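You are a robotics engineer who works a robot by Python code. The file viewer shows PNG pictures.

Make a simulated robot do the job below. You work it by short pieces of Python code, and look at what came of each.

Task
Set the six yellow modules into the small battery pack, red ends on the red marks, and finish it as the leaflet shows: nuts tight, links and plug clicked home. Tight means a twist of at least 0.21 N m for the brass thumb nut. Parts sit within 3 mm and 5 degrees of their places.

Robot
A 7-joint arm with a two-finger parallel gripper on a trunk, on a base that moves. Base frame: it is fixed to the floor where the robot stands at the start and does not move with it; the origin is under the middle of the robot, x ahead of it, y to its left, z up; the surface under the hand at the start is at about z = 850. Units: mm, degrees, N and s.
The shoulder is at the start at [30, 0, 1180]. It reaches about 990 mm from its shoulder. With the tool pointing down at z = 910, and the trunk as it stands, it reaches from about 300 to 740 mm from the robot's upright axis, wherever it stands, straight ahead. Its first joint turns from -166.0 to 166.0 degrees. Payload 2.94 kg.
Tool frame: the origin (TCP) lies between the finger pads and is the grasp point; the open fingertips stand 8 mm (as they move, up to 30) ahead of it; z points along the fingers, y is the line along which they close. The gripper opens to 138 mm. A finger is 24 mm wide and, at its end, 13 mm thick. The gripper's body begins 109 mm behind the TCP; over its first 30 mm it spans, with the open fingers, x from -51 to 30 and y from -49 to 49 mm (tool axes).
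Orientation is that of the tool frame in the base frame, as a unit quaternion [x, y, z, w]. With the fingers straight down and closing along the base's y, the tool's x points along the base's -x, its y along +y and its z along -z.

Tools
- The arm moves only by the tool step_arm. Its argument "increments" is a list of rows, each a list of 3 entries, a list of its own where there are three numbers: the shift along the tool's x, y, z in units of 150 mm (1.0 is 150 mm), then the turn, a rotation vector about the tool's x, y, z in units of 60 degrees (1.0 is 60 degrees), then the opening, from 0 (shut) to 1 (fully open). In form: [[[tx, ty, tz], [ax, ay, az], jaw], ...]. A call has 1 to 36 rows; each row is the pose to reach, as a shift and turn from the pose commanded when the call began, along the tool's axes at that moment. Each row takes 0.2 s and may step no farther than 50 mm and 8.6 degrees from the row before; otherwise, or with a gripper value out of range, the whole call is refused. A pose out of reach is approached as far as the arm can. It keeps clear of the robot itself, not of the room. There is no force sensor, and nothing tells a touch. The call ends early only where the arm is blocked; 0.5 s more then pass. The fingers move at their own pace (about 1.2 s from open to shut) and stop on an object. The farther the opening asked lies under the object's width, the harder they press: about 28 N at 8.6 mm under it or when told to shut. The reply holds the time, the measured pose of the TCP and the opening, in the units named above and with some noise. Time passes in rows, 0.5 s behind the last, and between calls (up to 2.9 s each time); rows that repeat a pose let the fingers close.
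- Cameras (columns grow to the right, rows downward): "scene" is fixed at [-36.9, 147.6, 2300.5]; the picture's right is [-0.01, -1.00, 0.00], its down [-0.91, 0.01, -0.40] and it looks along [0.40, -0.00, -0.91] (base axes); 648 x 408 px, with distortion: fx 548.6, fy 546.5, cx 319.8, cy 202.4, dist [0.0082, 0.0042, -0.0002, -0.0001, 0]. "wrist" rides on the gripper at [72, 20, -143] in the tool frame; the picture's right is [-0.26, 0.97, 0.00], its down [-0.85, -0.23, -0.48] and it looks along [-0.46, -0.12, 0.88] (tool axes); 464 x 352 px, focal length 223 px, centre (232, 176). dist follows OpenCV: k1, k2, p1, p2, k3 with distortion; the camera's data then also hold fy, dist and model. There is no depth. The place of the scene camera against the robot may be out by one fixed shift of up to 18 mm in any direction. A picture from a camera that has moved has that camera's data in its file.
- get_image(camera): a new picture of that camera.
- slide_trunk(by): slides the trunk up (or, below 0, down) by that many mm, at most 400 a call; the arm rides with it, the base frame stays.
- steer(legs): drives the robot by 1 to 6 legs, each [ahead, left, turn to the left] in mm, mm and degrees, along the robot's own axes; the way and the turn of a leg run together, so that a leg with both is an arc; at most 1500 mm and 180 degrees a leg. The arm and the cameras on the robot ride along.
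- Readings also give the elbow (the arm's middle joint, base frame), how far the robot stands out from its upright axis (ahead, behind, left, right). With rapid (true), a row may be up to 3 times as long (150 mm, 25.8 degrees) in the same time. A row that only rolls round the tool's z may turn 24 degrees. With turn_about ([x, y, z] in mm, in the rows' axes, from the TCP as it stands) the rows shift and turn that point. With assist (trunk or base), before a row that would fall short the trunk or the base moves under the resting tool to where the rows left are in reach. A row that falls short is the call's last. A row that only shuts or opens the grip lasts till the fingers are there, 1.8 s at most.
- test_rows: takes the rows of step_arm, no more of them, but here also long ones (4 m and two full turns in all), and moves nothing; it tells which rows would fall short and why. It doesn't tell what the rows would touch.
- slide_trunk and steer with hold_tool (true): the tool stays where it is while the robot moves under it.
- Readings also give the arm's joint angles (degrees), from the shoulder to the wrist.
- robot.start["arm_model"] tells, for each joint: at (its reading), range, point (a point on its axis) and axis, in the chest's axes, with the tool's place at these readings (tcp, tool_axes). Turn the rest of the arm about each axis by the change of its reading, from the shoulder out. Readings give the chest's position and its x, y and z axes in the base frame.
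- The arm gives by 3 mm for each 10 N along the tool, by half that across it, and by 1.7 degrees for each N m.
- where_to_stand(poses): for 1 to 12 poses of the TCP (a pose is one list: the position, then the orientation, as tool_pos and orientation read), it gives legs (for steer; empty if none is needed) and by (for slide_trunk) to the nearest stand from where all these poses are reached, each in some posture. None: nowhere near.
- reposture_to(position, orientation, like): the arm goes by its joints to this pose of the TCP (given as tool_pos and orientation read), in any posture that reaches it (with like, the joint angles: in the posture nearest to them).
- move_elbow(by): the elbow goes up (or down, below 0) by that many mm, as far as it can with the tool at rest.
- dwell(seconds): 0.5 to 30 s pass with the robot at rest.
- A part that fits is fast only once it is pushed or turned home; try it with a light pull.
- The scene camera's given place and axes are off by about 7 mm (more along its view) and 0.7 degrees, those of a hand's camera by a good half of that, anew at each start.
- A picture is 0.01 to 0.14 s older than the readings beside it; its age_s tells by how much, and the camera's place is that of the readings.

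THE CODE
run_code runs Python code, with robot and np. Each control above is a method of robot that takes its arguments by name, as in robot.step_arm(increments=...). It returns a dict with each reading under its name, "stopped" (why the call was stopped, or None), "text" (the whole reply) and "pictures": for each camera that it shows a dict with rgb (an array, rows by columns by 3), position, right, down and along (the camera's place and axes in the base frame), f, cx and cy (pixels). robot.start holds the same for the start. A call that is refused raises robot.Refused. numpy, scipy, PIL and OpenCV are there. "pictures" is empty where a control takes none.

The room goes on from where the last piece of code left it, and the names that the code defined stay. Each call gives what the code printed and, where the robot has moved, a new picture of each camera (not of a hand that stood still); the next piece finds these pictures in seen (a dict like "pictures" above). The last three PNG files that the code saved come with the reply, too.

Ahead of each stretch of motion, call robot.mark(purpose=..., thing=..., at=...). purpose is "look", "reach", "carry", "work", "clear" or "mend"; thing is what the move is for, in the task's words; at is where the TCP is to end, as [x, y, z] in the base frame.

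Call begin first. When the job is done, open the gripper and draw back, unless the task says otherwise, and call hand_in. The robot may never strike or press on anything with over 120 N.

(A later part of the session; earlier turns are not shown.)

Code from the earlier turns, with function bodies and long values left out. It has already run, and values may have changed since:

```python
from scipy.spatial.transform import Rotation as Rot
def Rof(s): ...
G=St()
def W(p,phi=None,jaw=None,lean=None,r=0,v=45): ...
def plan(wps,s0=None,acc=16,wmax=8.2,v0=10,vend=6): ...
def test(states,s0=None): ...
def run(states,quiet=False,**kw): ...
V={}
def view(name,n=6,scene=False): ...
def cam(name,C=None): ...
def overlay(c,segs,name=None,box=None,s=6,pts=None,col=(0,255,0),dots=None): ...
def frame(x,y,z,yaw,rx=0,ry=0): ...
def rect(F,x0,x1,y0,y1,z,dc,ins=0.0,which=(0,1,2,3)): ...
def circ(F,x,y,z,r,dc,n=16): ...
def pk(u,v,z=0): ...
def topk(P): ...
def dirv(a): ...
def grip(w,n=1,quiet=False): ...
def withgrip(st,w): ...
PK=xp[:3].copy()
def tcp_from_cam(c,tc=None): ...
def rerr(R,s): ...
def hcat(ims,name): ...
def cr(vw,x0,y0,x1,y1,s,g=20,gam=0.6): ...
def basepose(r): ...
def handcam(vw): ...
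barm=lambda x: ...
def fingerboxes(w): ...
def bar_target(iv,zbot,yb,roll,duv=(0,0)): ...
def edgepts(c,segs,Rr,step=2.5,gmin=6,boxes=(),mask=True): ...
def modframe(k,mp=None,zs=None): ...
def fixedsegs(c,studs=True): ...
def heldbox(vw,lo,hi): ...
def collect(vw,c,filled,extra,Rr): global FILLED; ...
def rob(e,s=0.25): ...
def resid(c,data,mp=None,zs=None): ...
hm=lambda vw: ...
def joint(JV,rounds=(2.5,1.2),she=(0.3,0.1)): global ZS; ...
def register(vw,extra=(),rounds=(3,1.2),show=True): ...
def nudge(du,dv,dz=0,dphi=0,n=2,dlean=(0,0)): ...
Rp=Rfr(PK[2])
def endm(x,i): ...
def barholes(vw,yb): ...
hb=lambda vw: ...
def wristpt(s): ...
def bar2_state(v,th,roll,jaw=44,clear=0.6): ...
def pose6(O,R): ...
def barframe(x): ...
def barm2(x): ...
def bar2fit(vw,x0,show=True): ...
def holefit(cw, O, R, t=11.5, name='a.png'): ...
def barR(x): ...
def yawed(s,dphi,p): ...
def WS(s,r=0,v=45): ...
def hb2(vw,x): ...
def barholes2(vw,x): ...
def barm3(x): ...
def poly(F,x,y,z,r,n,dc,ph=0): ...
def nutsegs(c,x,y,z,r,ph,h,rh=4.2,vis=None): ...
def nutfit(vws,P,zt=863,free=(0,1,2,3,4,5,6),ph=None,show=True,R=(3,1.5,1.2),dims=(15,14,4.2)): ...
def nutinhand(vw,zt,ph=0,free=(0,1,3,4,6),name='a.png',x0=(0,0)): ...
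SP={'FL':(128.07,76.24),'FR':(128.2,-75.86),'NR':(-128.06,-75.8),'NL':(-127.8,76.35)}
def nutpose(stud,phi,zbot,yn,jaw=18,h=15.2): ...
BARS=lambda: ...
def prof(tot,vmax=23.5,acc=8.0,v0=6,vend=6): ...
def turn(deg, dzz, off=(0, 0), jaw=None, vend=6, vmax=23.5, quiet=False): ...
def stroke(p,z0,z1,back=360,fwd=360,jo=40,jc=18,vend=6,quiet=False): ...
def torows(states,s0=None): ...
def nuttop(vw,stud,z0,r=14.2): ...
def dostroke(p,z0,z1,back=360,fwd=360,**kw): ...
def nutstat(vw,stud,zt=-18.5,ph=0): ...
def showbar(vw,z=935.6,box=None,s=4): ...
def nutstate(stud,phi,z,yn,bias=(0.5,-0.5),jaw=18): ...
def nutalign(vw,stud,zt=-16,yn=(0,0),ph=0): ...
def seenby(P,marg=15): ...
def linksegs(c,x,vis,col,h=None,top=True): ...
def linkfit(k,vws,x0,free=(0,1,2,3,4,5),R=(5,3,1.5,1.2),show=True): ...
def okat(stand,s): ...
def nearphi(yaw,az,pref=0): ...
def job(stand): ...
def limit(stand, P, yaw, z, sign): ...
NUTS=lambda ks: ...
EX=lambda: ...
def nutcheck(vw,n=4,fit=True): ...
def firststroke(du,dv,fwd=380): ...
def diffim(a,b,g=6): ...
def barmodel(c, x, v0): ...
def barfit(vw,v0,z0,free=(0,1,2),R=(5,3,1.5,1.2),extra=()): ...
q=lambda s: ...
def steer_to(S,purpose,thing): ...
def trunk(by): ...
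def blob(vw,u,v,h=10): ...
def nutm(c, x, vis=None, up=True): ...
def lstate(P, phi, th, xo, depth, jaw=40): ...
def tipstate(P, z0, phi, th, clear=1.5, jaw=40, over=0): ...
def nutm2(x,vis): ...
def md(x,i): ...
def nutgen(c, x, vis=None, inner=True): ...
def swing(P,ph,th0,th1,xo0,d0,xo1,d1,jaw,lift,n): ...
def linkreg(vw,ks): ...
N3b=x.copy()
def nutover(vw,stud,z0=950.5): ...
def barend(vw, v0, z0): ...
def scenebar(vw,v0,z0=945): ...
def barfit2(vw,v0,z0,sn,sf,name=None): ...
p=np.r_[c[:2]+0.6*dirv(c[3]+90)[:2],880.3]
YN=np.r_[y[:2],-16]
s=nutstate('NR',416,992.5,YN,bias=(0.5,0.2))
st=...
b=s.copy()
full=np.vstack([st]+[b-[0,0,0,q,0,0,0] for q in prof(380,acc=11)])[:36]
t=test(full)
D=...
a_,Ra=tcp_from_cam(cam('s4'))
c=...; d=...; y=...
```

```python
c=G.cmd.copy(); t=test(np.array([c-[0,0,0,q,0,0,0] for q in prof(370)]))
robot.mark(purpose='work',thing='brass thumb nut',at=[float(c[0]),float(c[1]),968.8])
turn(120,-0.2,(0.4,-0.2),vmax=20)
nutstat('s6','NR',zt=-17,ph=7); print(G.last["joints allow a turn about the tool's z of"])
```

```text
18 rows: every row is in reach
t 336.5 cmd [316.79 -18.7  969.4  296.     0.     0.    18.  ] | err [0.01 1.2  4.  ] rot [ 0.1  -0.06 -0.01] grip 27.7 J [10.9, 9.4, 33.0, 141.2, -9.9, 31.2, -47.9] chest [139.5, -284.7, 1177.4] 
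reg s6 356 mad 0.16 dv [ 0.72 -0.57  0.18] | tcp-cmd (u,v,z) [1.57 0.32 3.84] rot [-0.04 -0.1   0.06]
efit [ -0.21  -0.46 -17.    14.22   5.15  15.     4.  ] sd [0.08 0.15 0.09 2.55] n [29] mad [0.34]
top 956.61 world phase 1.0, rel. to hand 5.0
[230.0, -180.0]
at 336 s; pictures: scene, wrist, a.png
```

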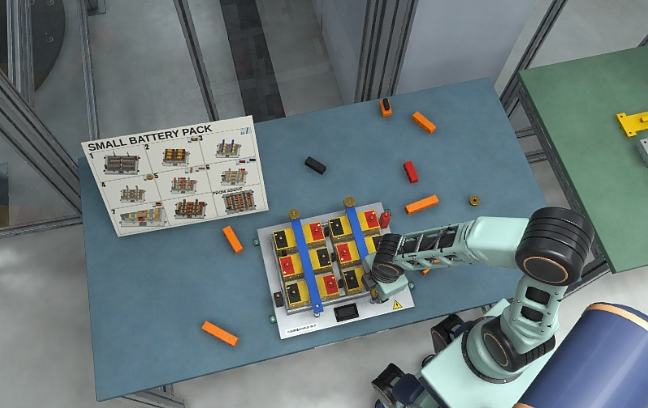

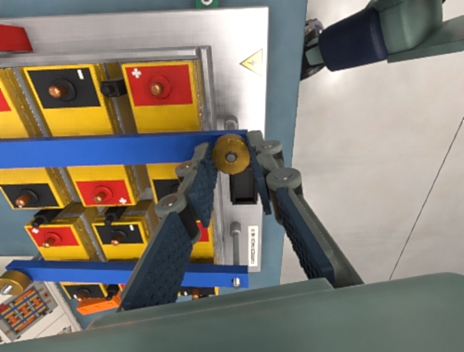

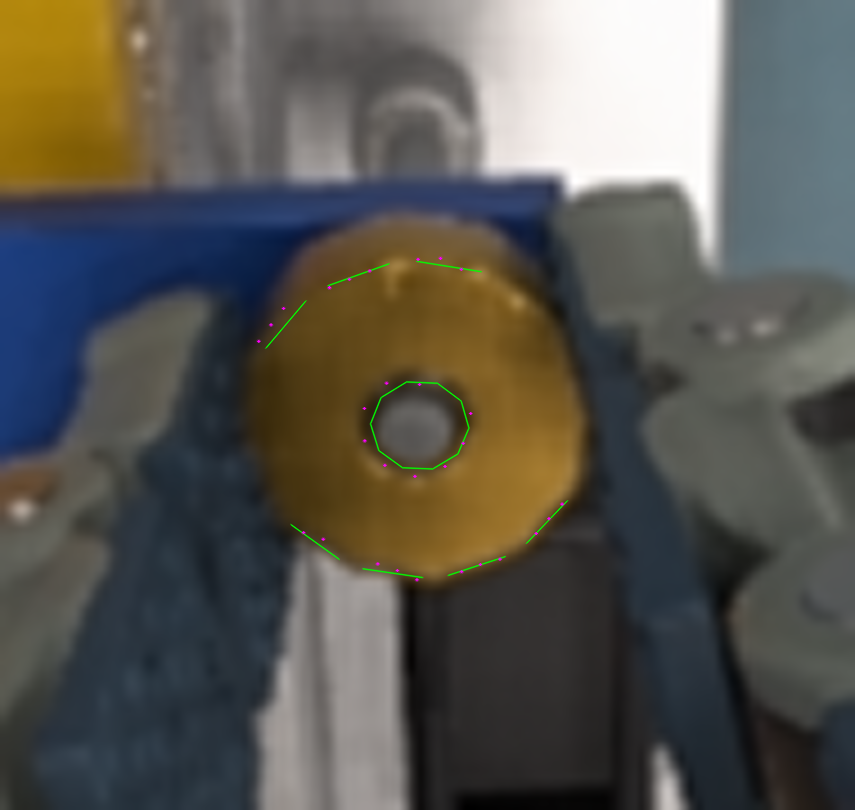

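```python
turn(222,-0.3,(0.2,-0.2))
nutstat('s7','NR',zt=-17,ph=7); print(G.last["joints allow a turn about the tool's z of"],topk(G.cmd[:3]))
```

```text
t 339.2 cmd [316.45 -19.1  969.1   74.     0.     0.    18.  ] | err [1.35 0.3  3.6 ] rot [-0.02 -0.16  0.06] grip 27.7 J [-22.6, 8.0, -2.1, 141.5, 0.4, 30.4, 164.0] chest [140.0, -285.2, 1177.4] 
reg s7 243 mad 0.10 dv [-0.14  1.21 -0.11] | tcp-cmd (u,v,z) [1.56 0.72 2.75] rot [-0.   -0.15  0.05]
efit [ -0.06   0.12 -17.    14.06   8.42  15.     4.  ] sd [0.07 0.13 0.07 2.26] n [25] mad [0.17]
top 954.71 world phase 20.8, rel. to hand 6.8
[10.0, -360.0] [-129.47  -76.28  969.1 ]
at 339 s; pictures: scene, wrist, a.png
```

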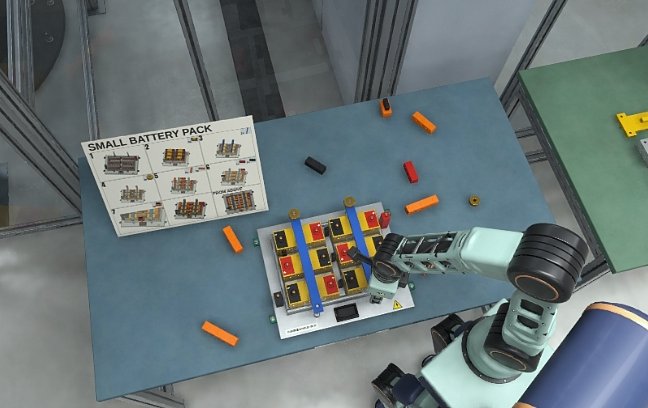

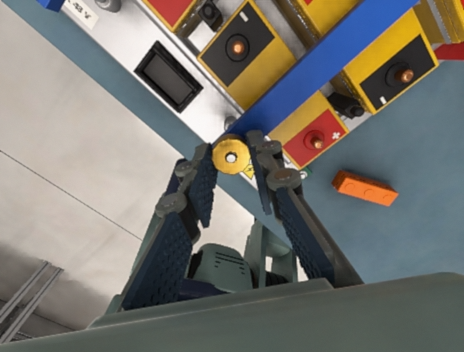

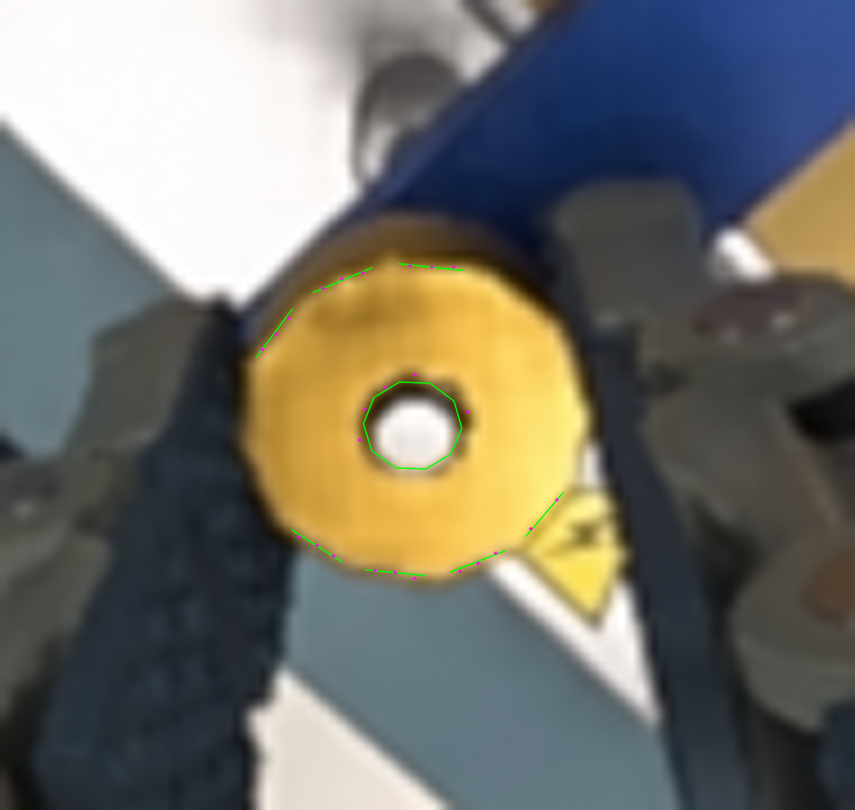

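```python
PC=pk(-129.35,-76.35)
robot.mark(purpose='work',thing='brass thumb nut',at=[float(PC[0]),float(PC[1]),968.3])
def safe(vw,zb=1.1):
    a_,Ra=tcp_from_cam(cam(vw)); e=a_-G.cmd[:3]; return np.abs(e[:2]).max()<3 and abs(e[2]-zb)<2 and 26.8<G.last['grip_width']<30.6
for i,(z0,z1,zt) in enumerate(((970.0,968.6,-17),(969.6,968.3,-17.5),(969.3,968.0,-18.3))):
    st=stroke(PC,z0,z1); t=test(st); assert 'every row' in t['text']; run(st)
    nutstat('s%d'%(8+i),'NR',zt=zt,ph=7)
    if not safe('s%d'%(8+i)): print('stop'); break
```

```text
36 rows: every row is in reach
t 347.8 cmd [316.58 -19.14 968.6   74.     0.     0.    18.  ] | err [0.02 0.04 1.2 ] rot [-0.25 -0.05 -0.1 ] grip 27.7 J [-20.6, 8.6, 0.0, 141.6, -0.4, 29.9, 164.9] chest [140.0, -284.8, 1177.8] 
reg s8 244 mad 0.12 dv [ 1.    0.93 -0.16] | tcp-cmd (u,v,z) [ 1.11  0.17 -0.14] rot [-0.1  -0.09 -0.06]
efit [ -0.49   0.39 -17.    14.26   8.25  15.     4.  ] sd [0.07 0.14 0.07 2.23] n [25] mad [0.14]
top 953.97 world phase 22.6, rel. to hand 8.6
36 rows: every row is in reach
t 356.5 cmd [316.58 -19.14 968.3   74.     0.     0.    18.  ] | err [ 0.02 -0.06  1.5 ] rot [-0.25 -0.05 -0.51] grip 27.7 J [-20.4, 8.8, 0.2, 141.6, -0.4, 29.8, 165.2] chest [140.9, -285.0, 1177.7] 
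reg s9 248 mad 0.11 dv [0.53 0.41 0.95] | tcp-cmd (u,v,z) [1.11 0.05 0.15] rot [-0.17  0.06 -0.42]
efit [ -0.02   0.13 -17.5   14.21   7.99  15.     4.  ] sd [0.07 0.14 0.07 2.31] n [26] mad [0.17]
top 952.50 world phase 22.7, rel. to hand 8.7
36 rows: every row is in reach
t 365.1 cmd [316.58 -19.14 968.    74.     0.     0.    18.  ] | err [-0.08 -0.36  1.7 ] rot [-0.32  0.05  0.06] grip 27.7 J [-20.7, 8.8, -0.2, 141.6, -0.4, 29.8, 164.6] chest [140.8, -285.0, 1177.8] 
reg s10 242 mad 0.11 dv [ 0.27  0.34 -0.25] | tcp-cmd (u,v,z) [ 0.96 -0.18  0.36] rot [-0.22  0.02  0.16]
efit [  0.41   0.16 -18.3   14.15   8.6   15.     4.  ] sd [0.07 0.13 0.06 2.22] n [26] mad [0.08]
top 951.18 world phase 24.2, rel. to hand 10.2
at 365 s; pictures: scene, wrist, a.png
```

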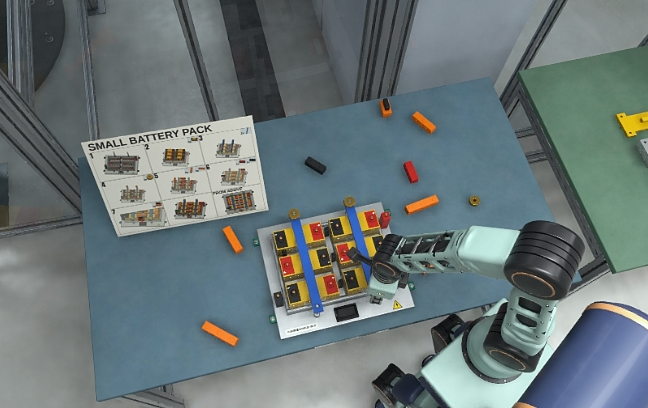

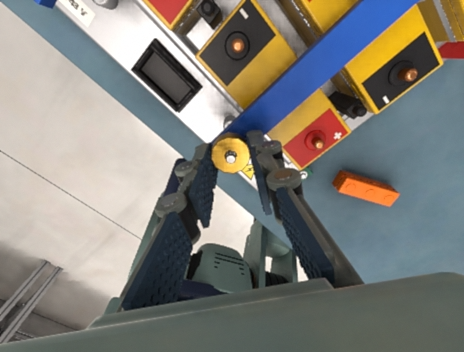

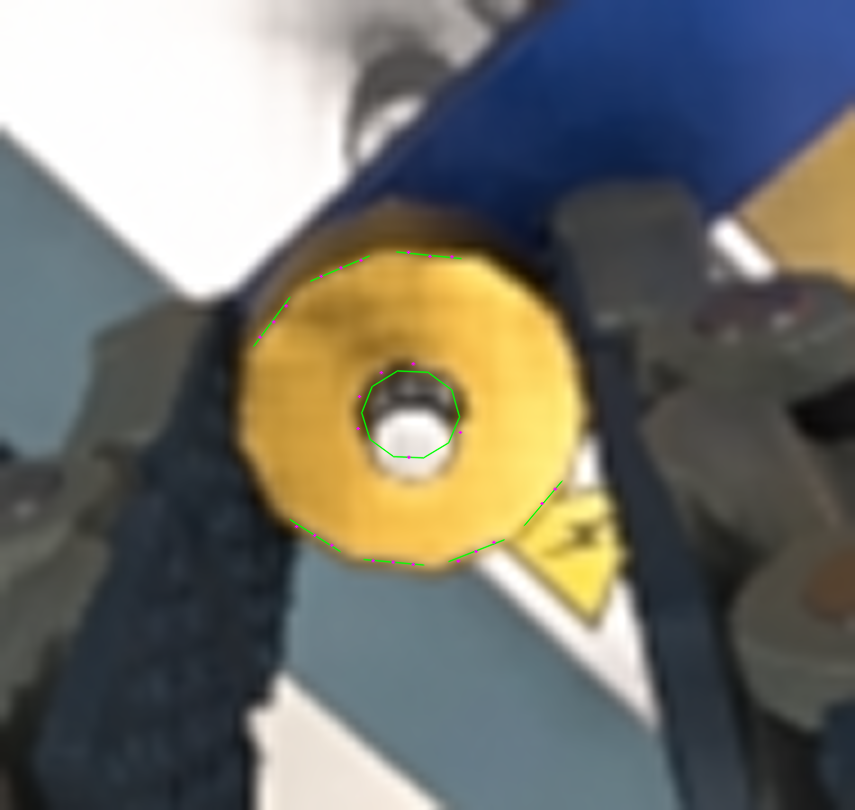

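```python
dostroke(PC,968.9,968.5,360,120,vend=3)
def seatstat(vw,stud,zt=-18.5,ph=7):
    view(vw,6,True); e=register(vw,EX()+[heldbox(vw,[-19,-16,-33],[16,16,-12])],show=False); a_,Ra=tcp_from_cam(cam(vw)); tw=rerr(Ra,G.cmd)[2]
    rd=np.degrees(Rot.from_matrix(V[vw]['tR']@Rof(G.cmd).T).as_rotvec())[2]; y=nuttop(vw,stud,G.cmd[2]+zt)
    x=nutinhand(vw,zt,x0=(0,0),ph=ph,free=(0,1,3,4))
    print('phi %.0f twist cam %.2f read %.2f | err'%(G.cmd[3],tw,rd),e,'| top %.2f rel.phase %.1f grip %.1f'%(y[2],(y[4]-G.cmd[3]+15)%30-15,G.last['grip_width'])); return tw
seatstat('s11','NR'); print('bar',barfit2('s11',-75.8,936,0.1,0.6))
```

```text
t 371.7 cmd [316.58 -19.14 968.5  314.     0.     0.    18.  ] | err [-0.18  2.34  0.4 ] rot [ 0.41  0.08 -0.26] grip 30.3 J [20.0, 11.4, 42.7, 141.8, -15.0, 30.3, -60.9] chest [139.5, -284.9, 1176.3] 
efit [ -0.96   0.02 -18.5   14.5   11.88  15.     4.  ] sd [0.09 0.1  0.07 2.19] n [30] mad [0.19]
phi 314 twist cam -0.13 read -0.26 | err [ 1.76  0.49 -0.09] | top 952.11 rel.phase -12.3 grip 30.3
bar (np.float64(936.9), 243)
at 372 s; pictures: scene, wrist, a.png
```

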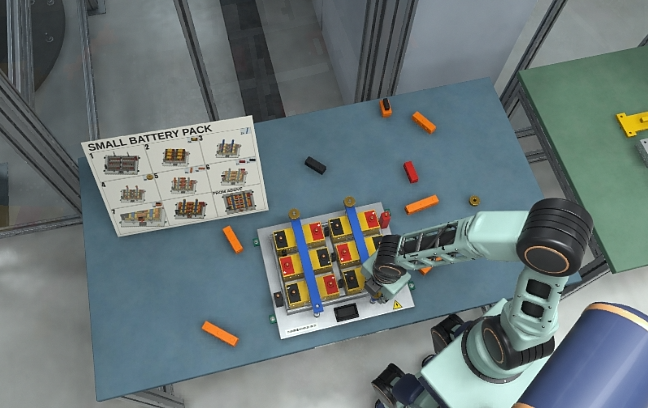

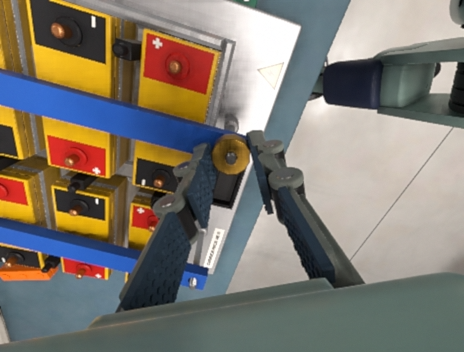

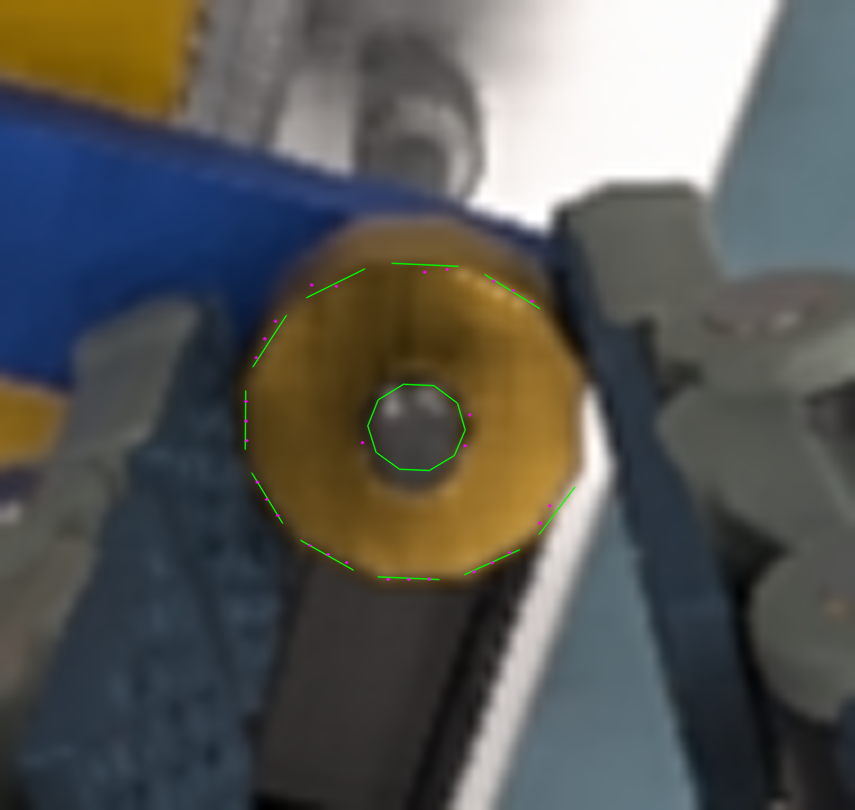

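```python
turn(24,0,vmax=6,vend=2.5)
seatstat('s12','NR',ph=7)
```

```text
t 373.0 cmd [316.58 -19.14 968.5  290.     0.     0.    18.  ] | err [ 0.12  2.34 -0.8 ] rot [ 0.28 -0.2   0.52] grip 28.4 J [15.1, 10.7, 37.7, 141.7, -13.1, 30.1, -39.4] chest [139.7, -284.9, 1176.3] 
efit [ -0.46  -0.89 -18.5   14.     7.47  15.     4.  ] sd [0.1  0.1  0.08 2.66] n [22] mad [0.18]
phi 290 twist cam 0.75 read 0.52 | err [1.8  0.91 0.13] | top 952.00 rel.phase 14.5 grip 28.4
at 373 s; pictures: scene, wrist, a.png
```

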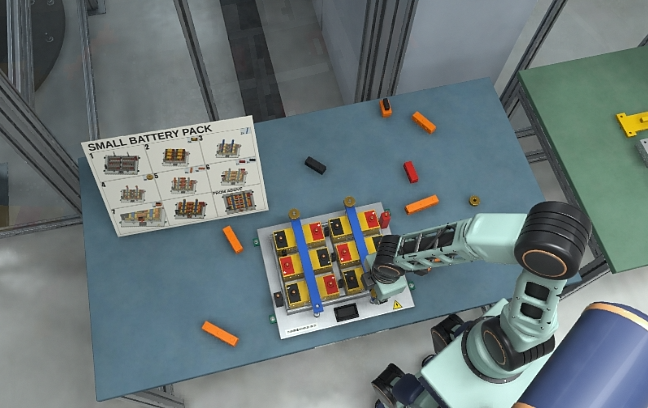

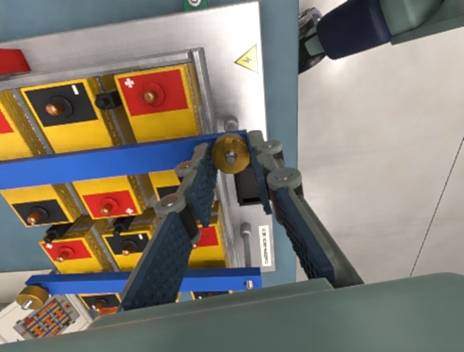

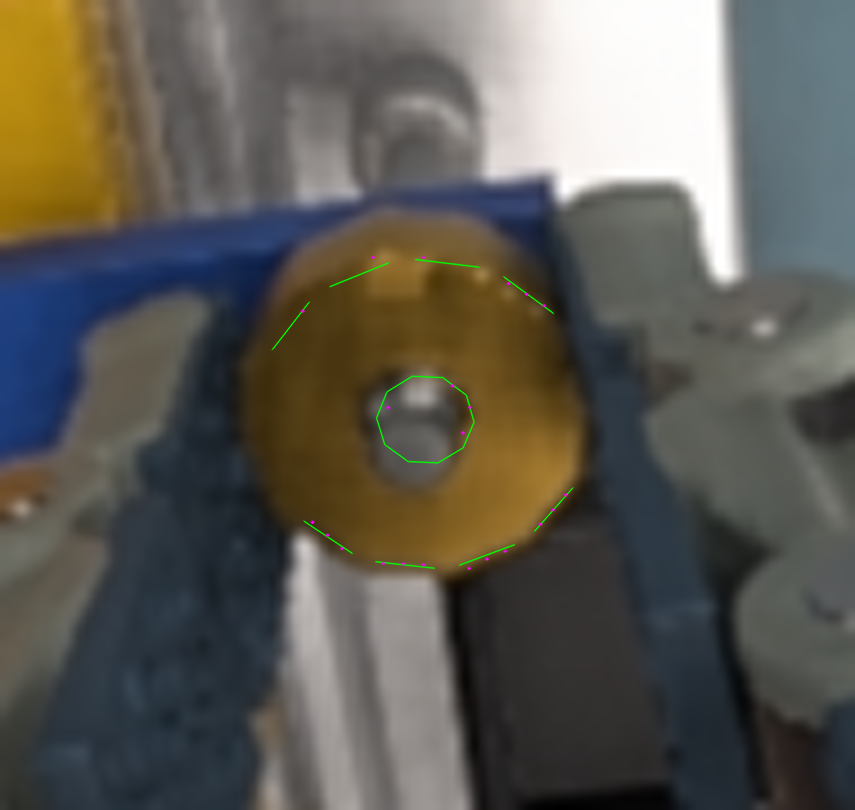

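```python
c=G.cmd.copy(); robot.mark(purpose='clear',thing='brass thumb nut',at=[float(c[0]),float(c[1]),1010.])
grip(42,quiet=True); seatstat('s13','NR'); G.nuts=['FL','FR','NR']
PC=np.array([567.8,40.2]); robot.mark(purpose='reach',thing='brass thumb nut',at=[567.8,40.2,970.3])
st=plan([W([c[0],c[1],1012],phi=305,r=22,v=30),W([PC[0],PC[1],1015],phi=402,r=18),W([PC[0],PC[1],990],phi=410,v=14)],wmax=8.3,vend=5)
t=test(st); assert 'every row' in t['text']; run(st)
e,x=nutover('s14','FR',951.5); print('bar',barfit2('s14',-75.8,936,0.1,0.6)); view('s14x',4,True); print(scenebar('Ss14x',76.3,950))
```

```text
efit [  0.36   0.85 -18.5   15.88   7.61  15.     4.  ] sd [0.08 0.1  0.06 1.87] n [38] mad [0.31]
phi 290 twist cam 0.11 read -0.05 | err [ 0.15 -0.83 -0.08] | top 951.92 rel.phase 14.7 grip 41.8
19 rows: every row is in reach
t 378.0 cmd [567.8  40.2 990.  410.    0.    0.   42. ] | err [ 0.3 -0.5  0.4] rot [-0.4   0.32 -0.05] grip 41.8 J [34.7, 41.6, 47.8, 98.3, -36.0, 57.1, -165.6] chest [139.4, -285.2, 1176.4] 
reg s14 344 mad 0.19 dv [ 0.49 -1.05  1.42] | tcp-cmd (u,v,z) [ 0.89 -1.16 -0.32] rot [-0.27  0.27  0.07]
nut top 952.57 phase 28.5
bar (np.float64(930.7), 26)
[953.17  -0.7    0.  ]
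at 378 s; pictures: scene, wrist, a.png
```

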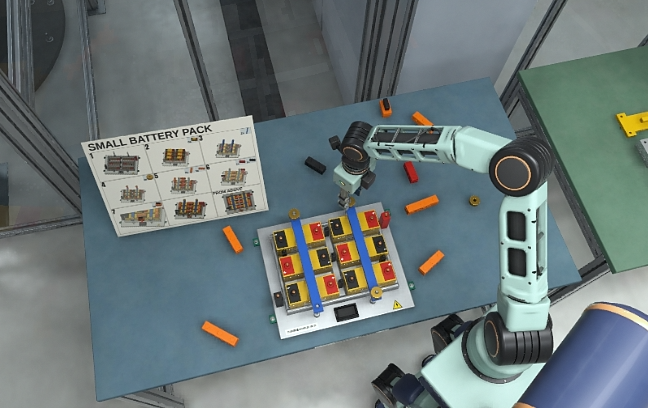

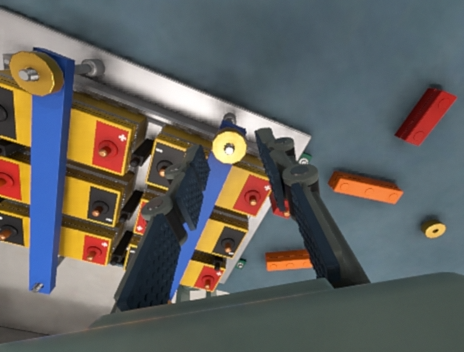

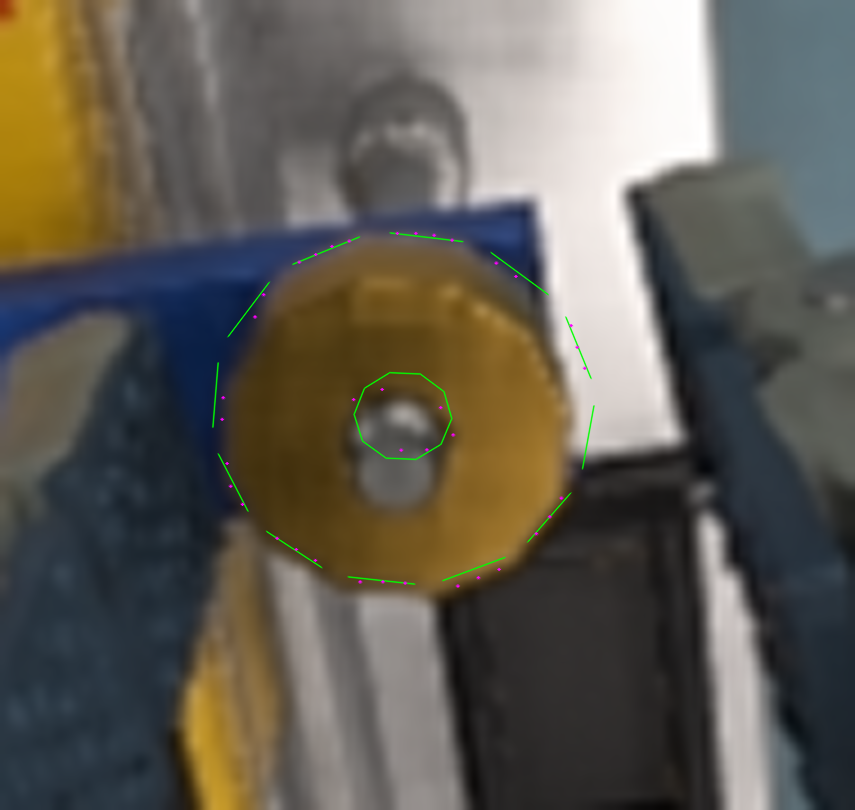

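```python
c=G.cmd.copy(); PC=c[:3]+Rp@[-0.5,0.6,0]
robot.mark(purpose='work',thing='brass thumb nut',at=[float(PC[0]),float(PC[1]),969.3])
st=plan([W([PC[0],PC[1],970.0],jaw=40,v=12)],vend=4); st=withgrip(st,18); b=st[-1].copy()
st=np.vstack([st,[b+[0,0,-0.55*q/160,-q,0,0,0] for q in prof(160,vmax=20,v0=5,acc=6,vend=2.5)]]); t=test(st); assert 'every row' in t['text']; run(st)
seatstat('s15','FR',ph=-7); print('bar',barfit2('s15',-75.8,936,0.1,0.6))
```

```text
14 rows: every row is in reach
t 382.3 cmd [567.18  40.67 969.45 250.     0.     0.    18.  ] | err [-0.08  0.53 -1.45] rot [-0.26  0.38  0.05] grip 30.3 J [7.5, 34.4, 9.4, 99.3, -7.4, 47.3, -27.1] chest [139.7, -285.0, 1176.4] 
efit [ -0.95   0.24 -18.5   14.49 -11.13  15.     4.  ] sd [0.08 0.1  0.06 2.1 ] n [30] mad [0.19]
phi 250 twist cam 0.14 read 0.05 | err [ 0.09 -1.48 -1.44] | top 951.58 rel.phase 13.9 grip 30.3
bar (np.float64(936.7), 146)
at 382 s; pictures: scene, wrist, a.png
```

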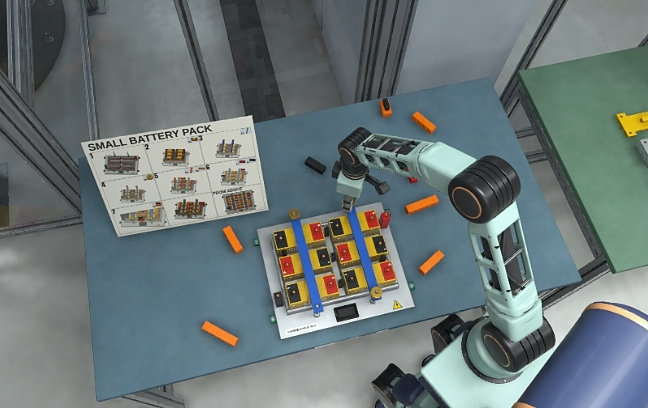

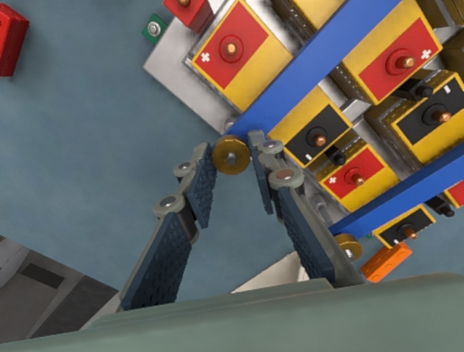

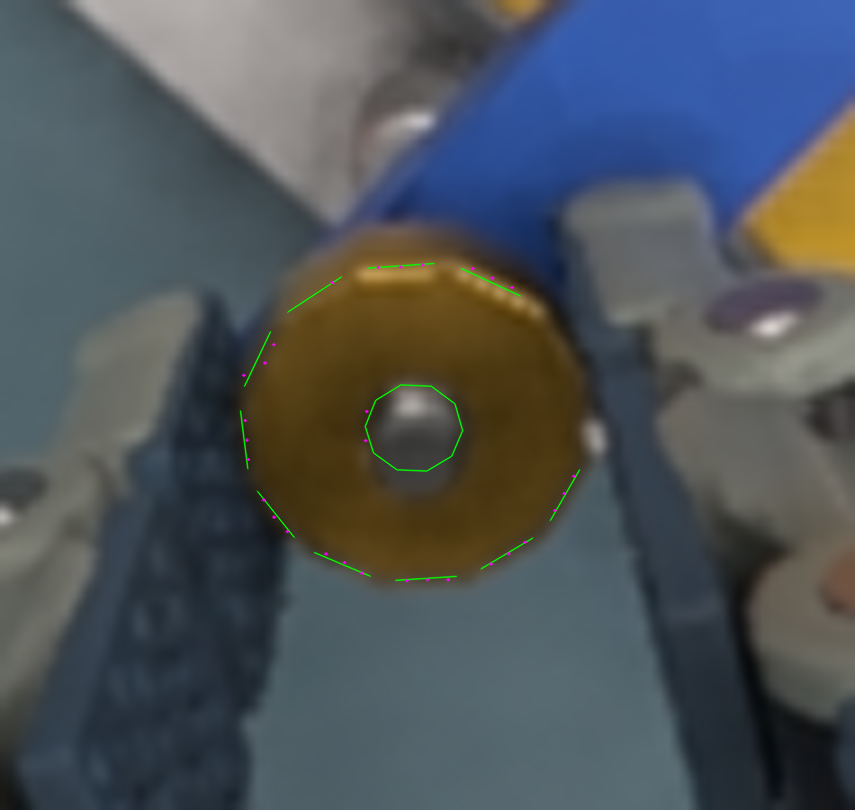

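```python
turn(23,0,vmax=6,vend=2.5)
seatstat('s16','FR',ph=7); print('bar',barfit2('s16',-75.8,936,0.1,0.6))
```

```text
t 383.6 cmd [567.18  40.67 969.45 227.     0.     0.    18.  ] | err [-0.48  0.23 -1.35] rot [-0.36 -0.03  1.01] grip 27.7 J [3.4, 33.9, 4.0, 99.7, -3.5, 46.7, -7.8] chest [140.0, -285.1, 1176.4] 
efit [ -1.41   0.09 -18.5   14.68  10.08  15.     4.  ] sd [0.07 0.13 0.06 2.17] n [25] mad [0.15]
phi 227 twist cam 1.06 read 1.01 | err [-0.69 -1.53 -1.14] | top 952.28 rel.phase -14.3 grip 27.7
bar (np.float64(935.3), 110)
at 384 s; pictures: scene, wrist, a.png
```

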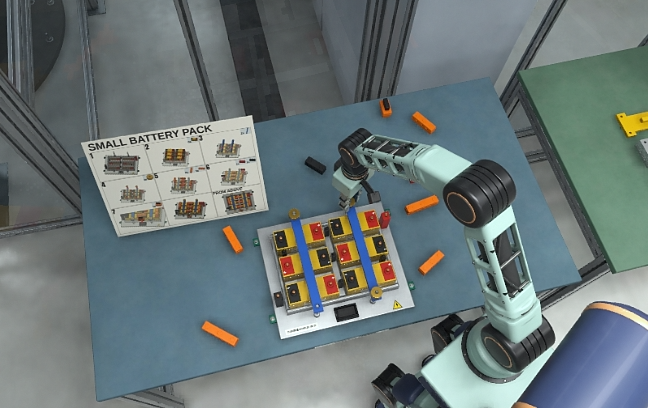

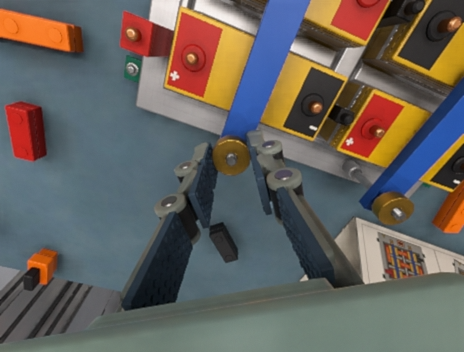

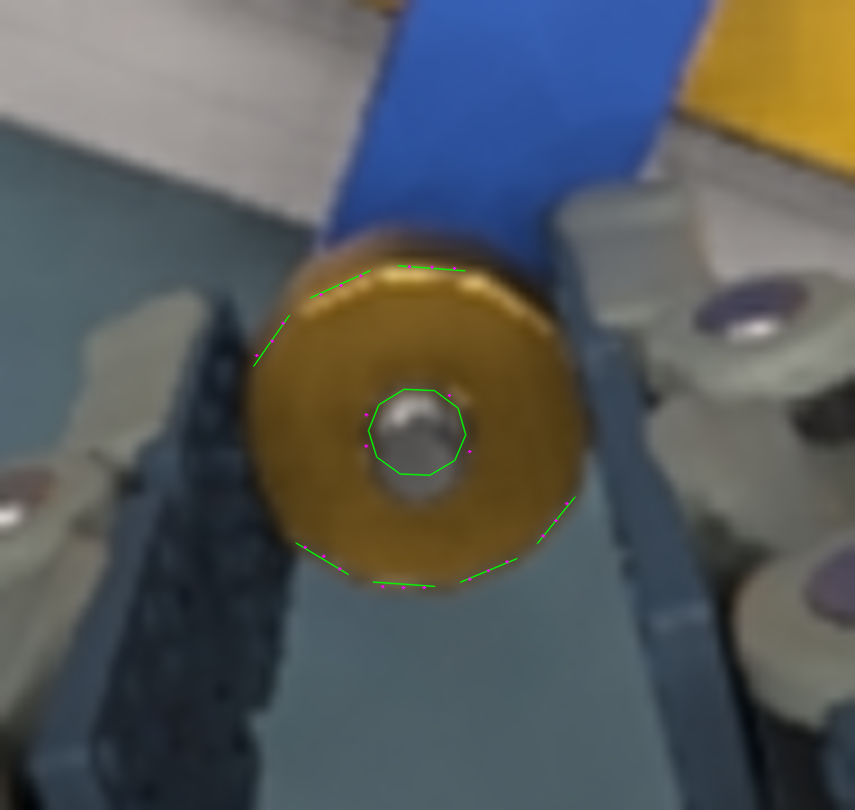

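```python
c=G.cmd.copy(); robot.mark(purpose='clear',thing='brass thumb nut',at=[float(c[0]),float(c[1]),1010.])
grip(42,quiet=True); seatstat('s17','FR')
PC=pk(SP['FL'][0]+0.0,SP['FL'][1]+0.6); robot.mark(purpose='mend',thing='brass thumb nut',at=[float(PC[0]),float(PC[1]),969.5])
st=plan([W([c[0],c[1],1012],phi=212,r=22,v=30),W([PC[0],PC[1],1015],phi=130,r=18),W([PC[0],PC[1],990],phi=122,v=14)],wmax=8.3,vend=5)
t=test(st); assert 'every row' in t['text']; run(st)
e,x=nutover('s18','FL',950.5)
```

```text
efit [ -2.32   0.19 -18.5   14.55   9.27  15.     4.  ] sd [0.07 0.07 0.05 1.93] n [39] mad [0.17]
phi 227 twist cam -0.09 read -0.08 | err [-1.74 -1.92 -0.91] | top 951.93 rel.phase -14.1 grip 42.0
17 rows: every row is in reach
t 389.0 cmd [532.66 188.33 990.   122.     0.     0.    42.  ] | err [-1.06  0.77 -1.7 ] rot [-0.26  0.01 -0.15] grip 42.0 J [-24.3, 44.3, -17.6, 78.8, 14.1, 59.3, 100.1] chest [139.4, -285.3, 1176.4] 
reg s18 391 mad 0.17 dv [0.59 1.84 0.27] | tcp-cmd (u,v,z) [-0.41  0.27 -1.17] rot [-0.21  0.12 -0.01]
nut top 950.57 phase 24.5
at 389 s; pictures: scene, wrist, a.png
```

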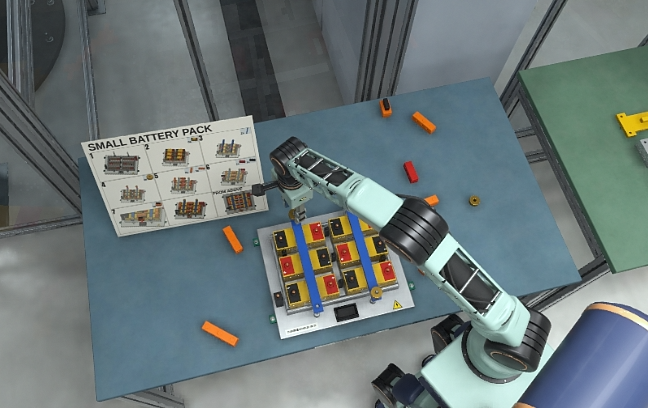

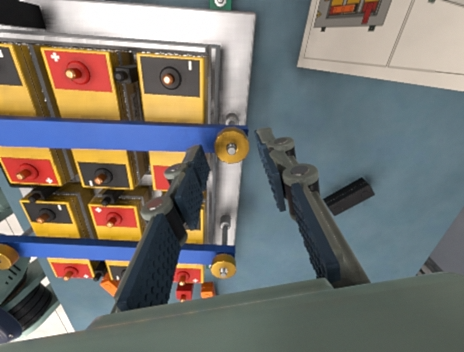

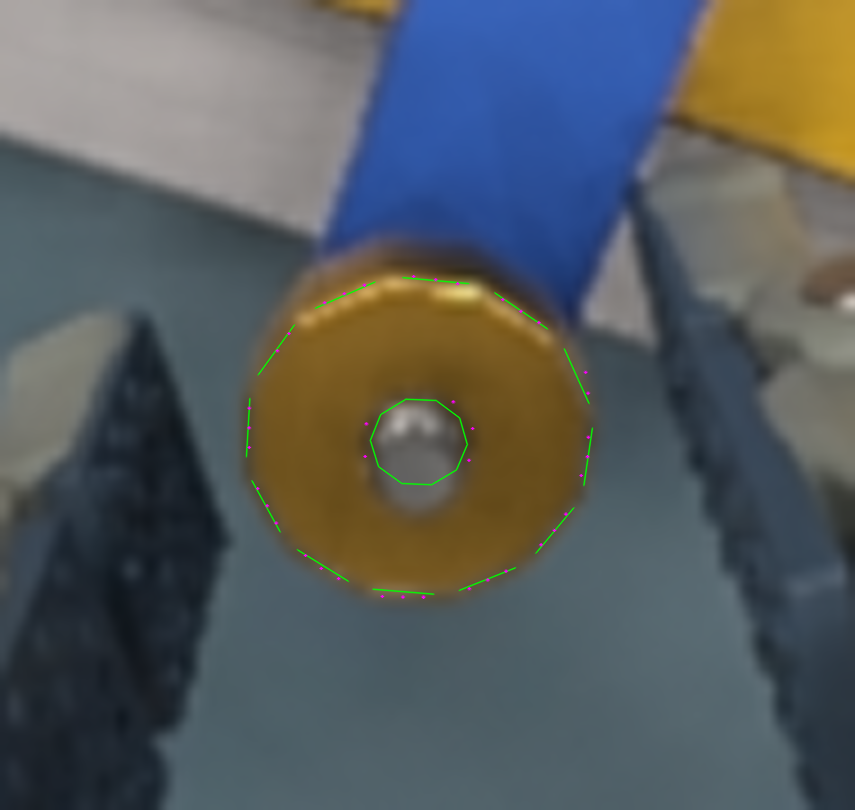

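```python
c=G.cmd.copy(); PCL=c[:3]+Rp@[0.3,-0.5,0]
st=plan([W([PCL[0],PCL[1],970.2],jaw=40,v=12)],vend=4); st=withgrip(st,18); b=st[-1].copy()
a=np.r_[3,8,15,24,36,36+prof(264,vmax=23.5,v0=14,acc=8,vend=6)]
st=np.vstack([st,[b+[0,0,1.05*q/300,q,0,0,0] for q in a]]); t=test(st); assert 'every row' in t['text']; run(st)
seatstat('s19','FL',ph=7); print('bar',scenebar('Ss19',76.3,950))
```

```text
21 rows: every row is in reach
t 394.0 cmd [533.06 187.91 971.25 422.     0.     0.    18.  ] | err [-1.36  0.89  0.45] rot [ 0.22 -0.14 -0.15] grip 27.7 J [15.4, 54.1, 48.4, 80.1, -42.2, 64.4, -164.8] chest [139.8, -284.9, 1176.4] 
efit [ -0.76  -0.13 -18.5   14.42   9.58  15.     4.  ] sd [0.07 0.13 0.07 2.07] n [27] mad [0.15]
phi 422 twist cam 0.03 read -0.15 | err [ 0.41  0.68 -0.49] | top 951.46 rel.phase -8.1 grip 27.7
bar [939.36   0.41   0.  ]
at 394 s; pictures: scene, wrist, a.png
```

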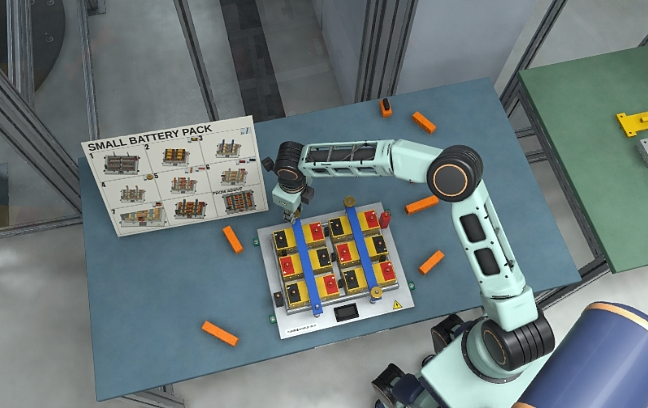

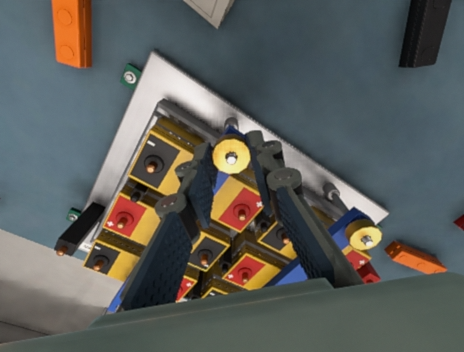

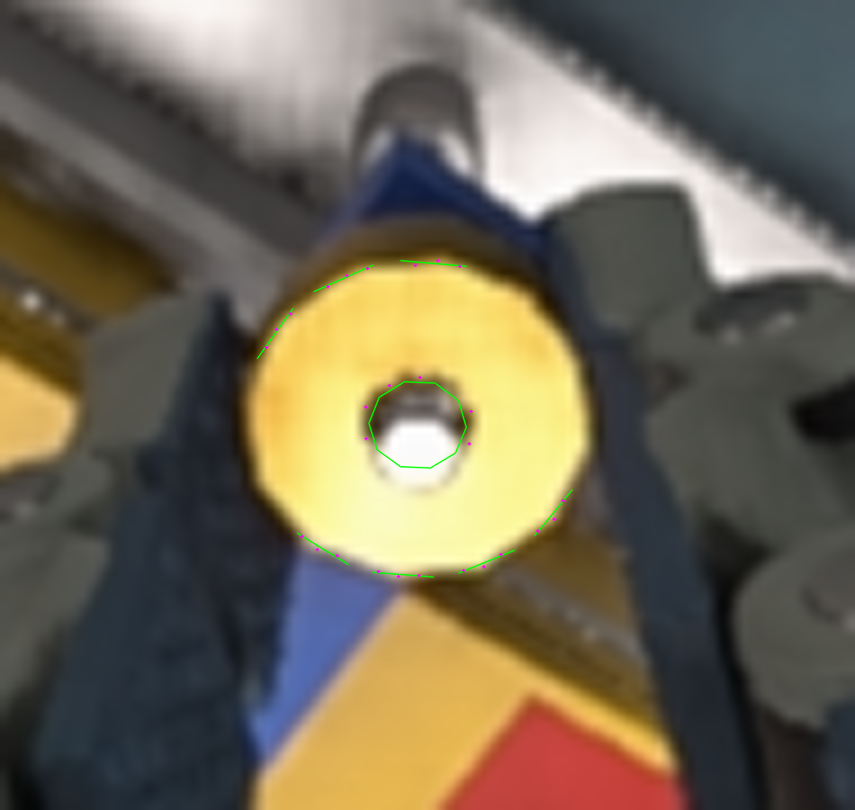

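```python
print(G.last["joints allow a turn about the tool's z of"])
turn(-25,0.1,vmax=12); view('s20',8,True); print('bar',scenebar('Ss19',76.3,938),scenebar('Ss20',76.3,938))
hcat([cr(v,300,290,335,325,14,10,0.8) for v in('Sn5b','Ss17','Ss19','Ss20')],'a.png')
```

```text
[360.0, -10.0]
t 395.1 cmd [533.06 187.91 971.35 447.     0.     0.    18.  ] | err [-1.36  0.79  0.75] rot [ 0.07 -0.25 -2.27] grip 27.6 J [25.9, 90.6, 99.8, 80.4, -92.5, 99.4, -172.6] chest [140.6, -284.7, 1185.0] 
bar [939.36   0.41   0.  ] [938.34   0.66   0.  ]
at 395 s; pictures: scene, wrist, a.png
```

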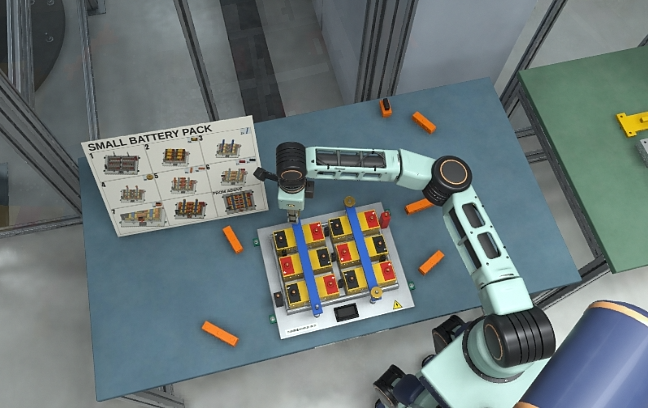

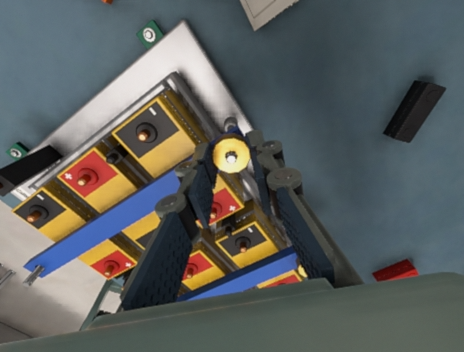

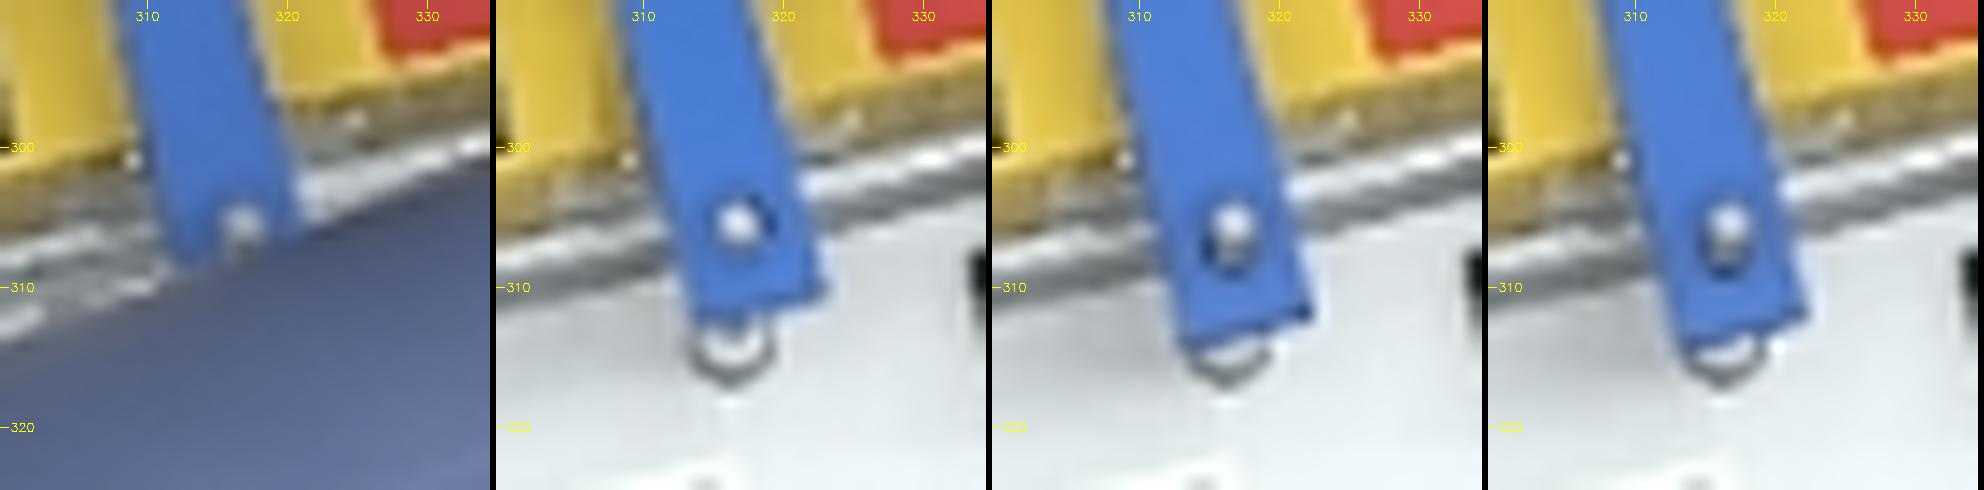

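```python
register('s20',EX()); print('left bar',barfit2('s20',76.3,937,-0.3,-0.5),barfit('s20',76.3,937)); print(G.last['elbow'],topk(np.array(G.last['elbow'])))
c=cam('s20'); F=frame(*pk(0,0,0),PK[2])
overlay(c,rect(F,-142,142,76.3-12,76.3+12,935.6,None)+rect(F,-142,142,76.3-12,76.3+12,924.3,None)+circ(F,*SP['NL'],957.5,4,None)+circ(F,*SP['NL'],935.6,5,None),'a.png',box=[10,190,160,300],s=9);
```

```text
reg s20 248 mad 0.13 dv [-0.05 -0.38  0.18] | tcp-cmd (u,v,z) [-0.32  0.44  0.12] rot [ 0.06 -0.36 -2.2 ]
left bar (np.float64(934.9), 197) [932.3   -0.98  -0.8   12.   935.6 ]
[507.5, -158.8, 1188.7] [  25.01 -255.59 1188.7 ]
at 395 s; pictures: a.png
```

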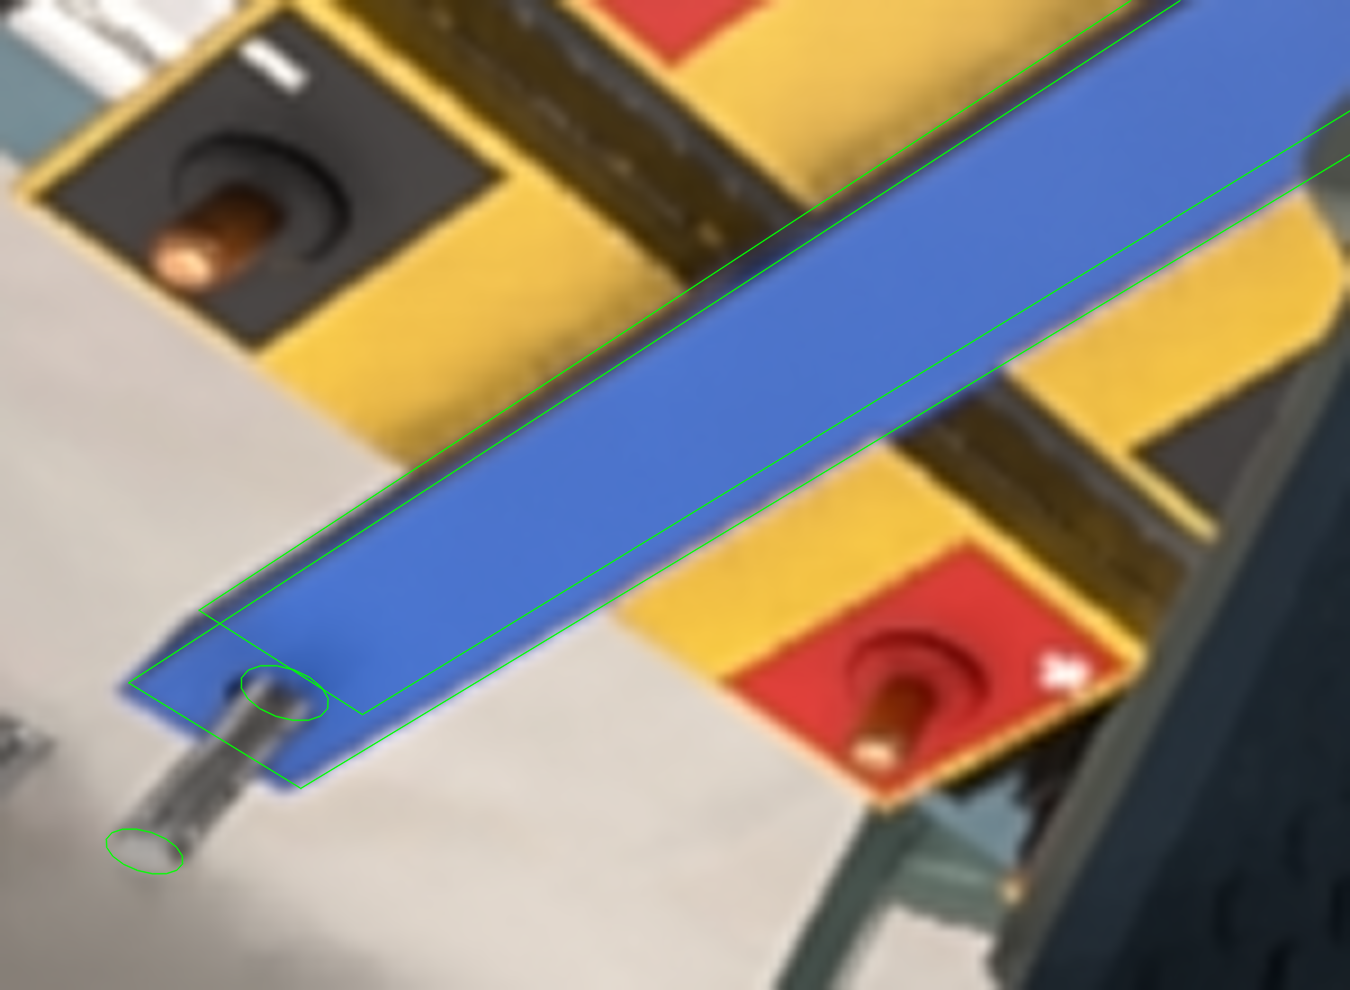

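```python
FLPHI=G.cmd[3]-2.2
c=G.cmd.copy(); robot.mark(purpose='clear',thing='brass thumb nut',at=[float(c[0]),float(c[1]),1015.])
s=c.copy(); s[6]=44; run([s],quiet=True)
robot.mark(purpose='reach',thing='brass thumb nut',at=[float(N3b[0]),float(N3b[1]),880.4])
st=plan([W([c[0],c[1],1018],phi=408,r=15,v=30),W([N3b[0]-8,N3b[1]+70,1005],phi=318,jaw=48,r=50),W([N3b[0],N3b[1],950],phi=309.6,r=20,v=35),W([N3b[0],N3b[1],912],v=20)],wmax=8.3)
print([ (round(a[0]),round(a[1]),round(a[2])) for a in map(topk,st[:,:3])]); t=test(st); assert 'every row' in t['text']
run(st); print(G.last['elbow']); view('t0',6)
y=nutinhand('t0',863.8-912.3,ph=7,name='b.png')
```

```text
[(128, 76, 975), (128, 76, 981), (128, 76, 987), (128, 76, 994), (128, 76, 1000), (128, 76, 1006), (128, 76, 1012), (128, 70, 1017), (125, 34, 1017), (122, -5, 1016), (119, -43, 1015), (116, -82, 1013), (113, -121, 1012), (110, -160, 1011), (107, -199, 1010), (104, -237, 1009), (101, -276, 1008), (99, -315, 1007), (95, -354, 1003), (92, -389, 989), (89, -417, 968), (87, -437, 946), (86, -440, 925), (86, -440, 912)]
24 rows: every row is in reach
t 401.3 cmd [ 608.9  -324.64  912.    309.6     0.      0.     48.  ] | err [-23.4   -4.56   1.  ] rot [-0.21  0.1  -2.58] grip 48.7 J [103.9, 89.0, 89.6, 117.7, -89.3, 89.5, -75.2] chest [141.5, -285.8, 1181.2] 
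[342.7, -580.8, 1186.4]
efit [ -0.38  -0.29 -48.5   14.23   7.01  15.     4.  ] sd [4.14 4.52 3.54 5.   5.  ] n [1] mad [0.0]
at 401 s; pictures: scene, wrist, b.png
```

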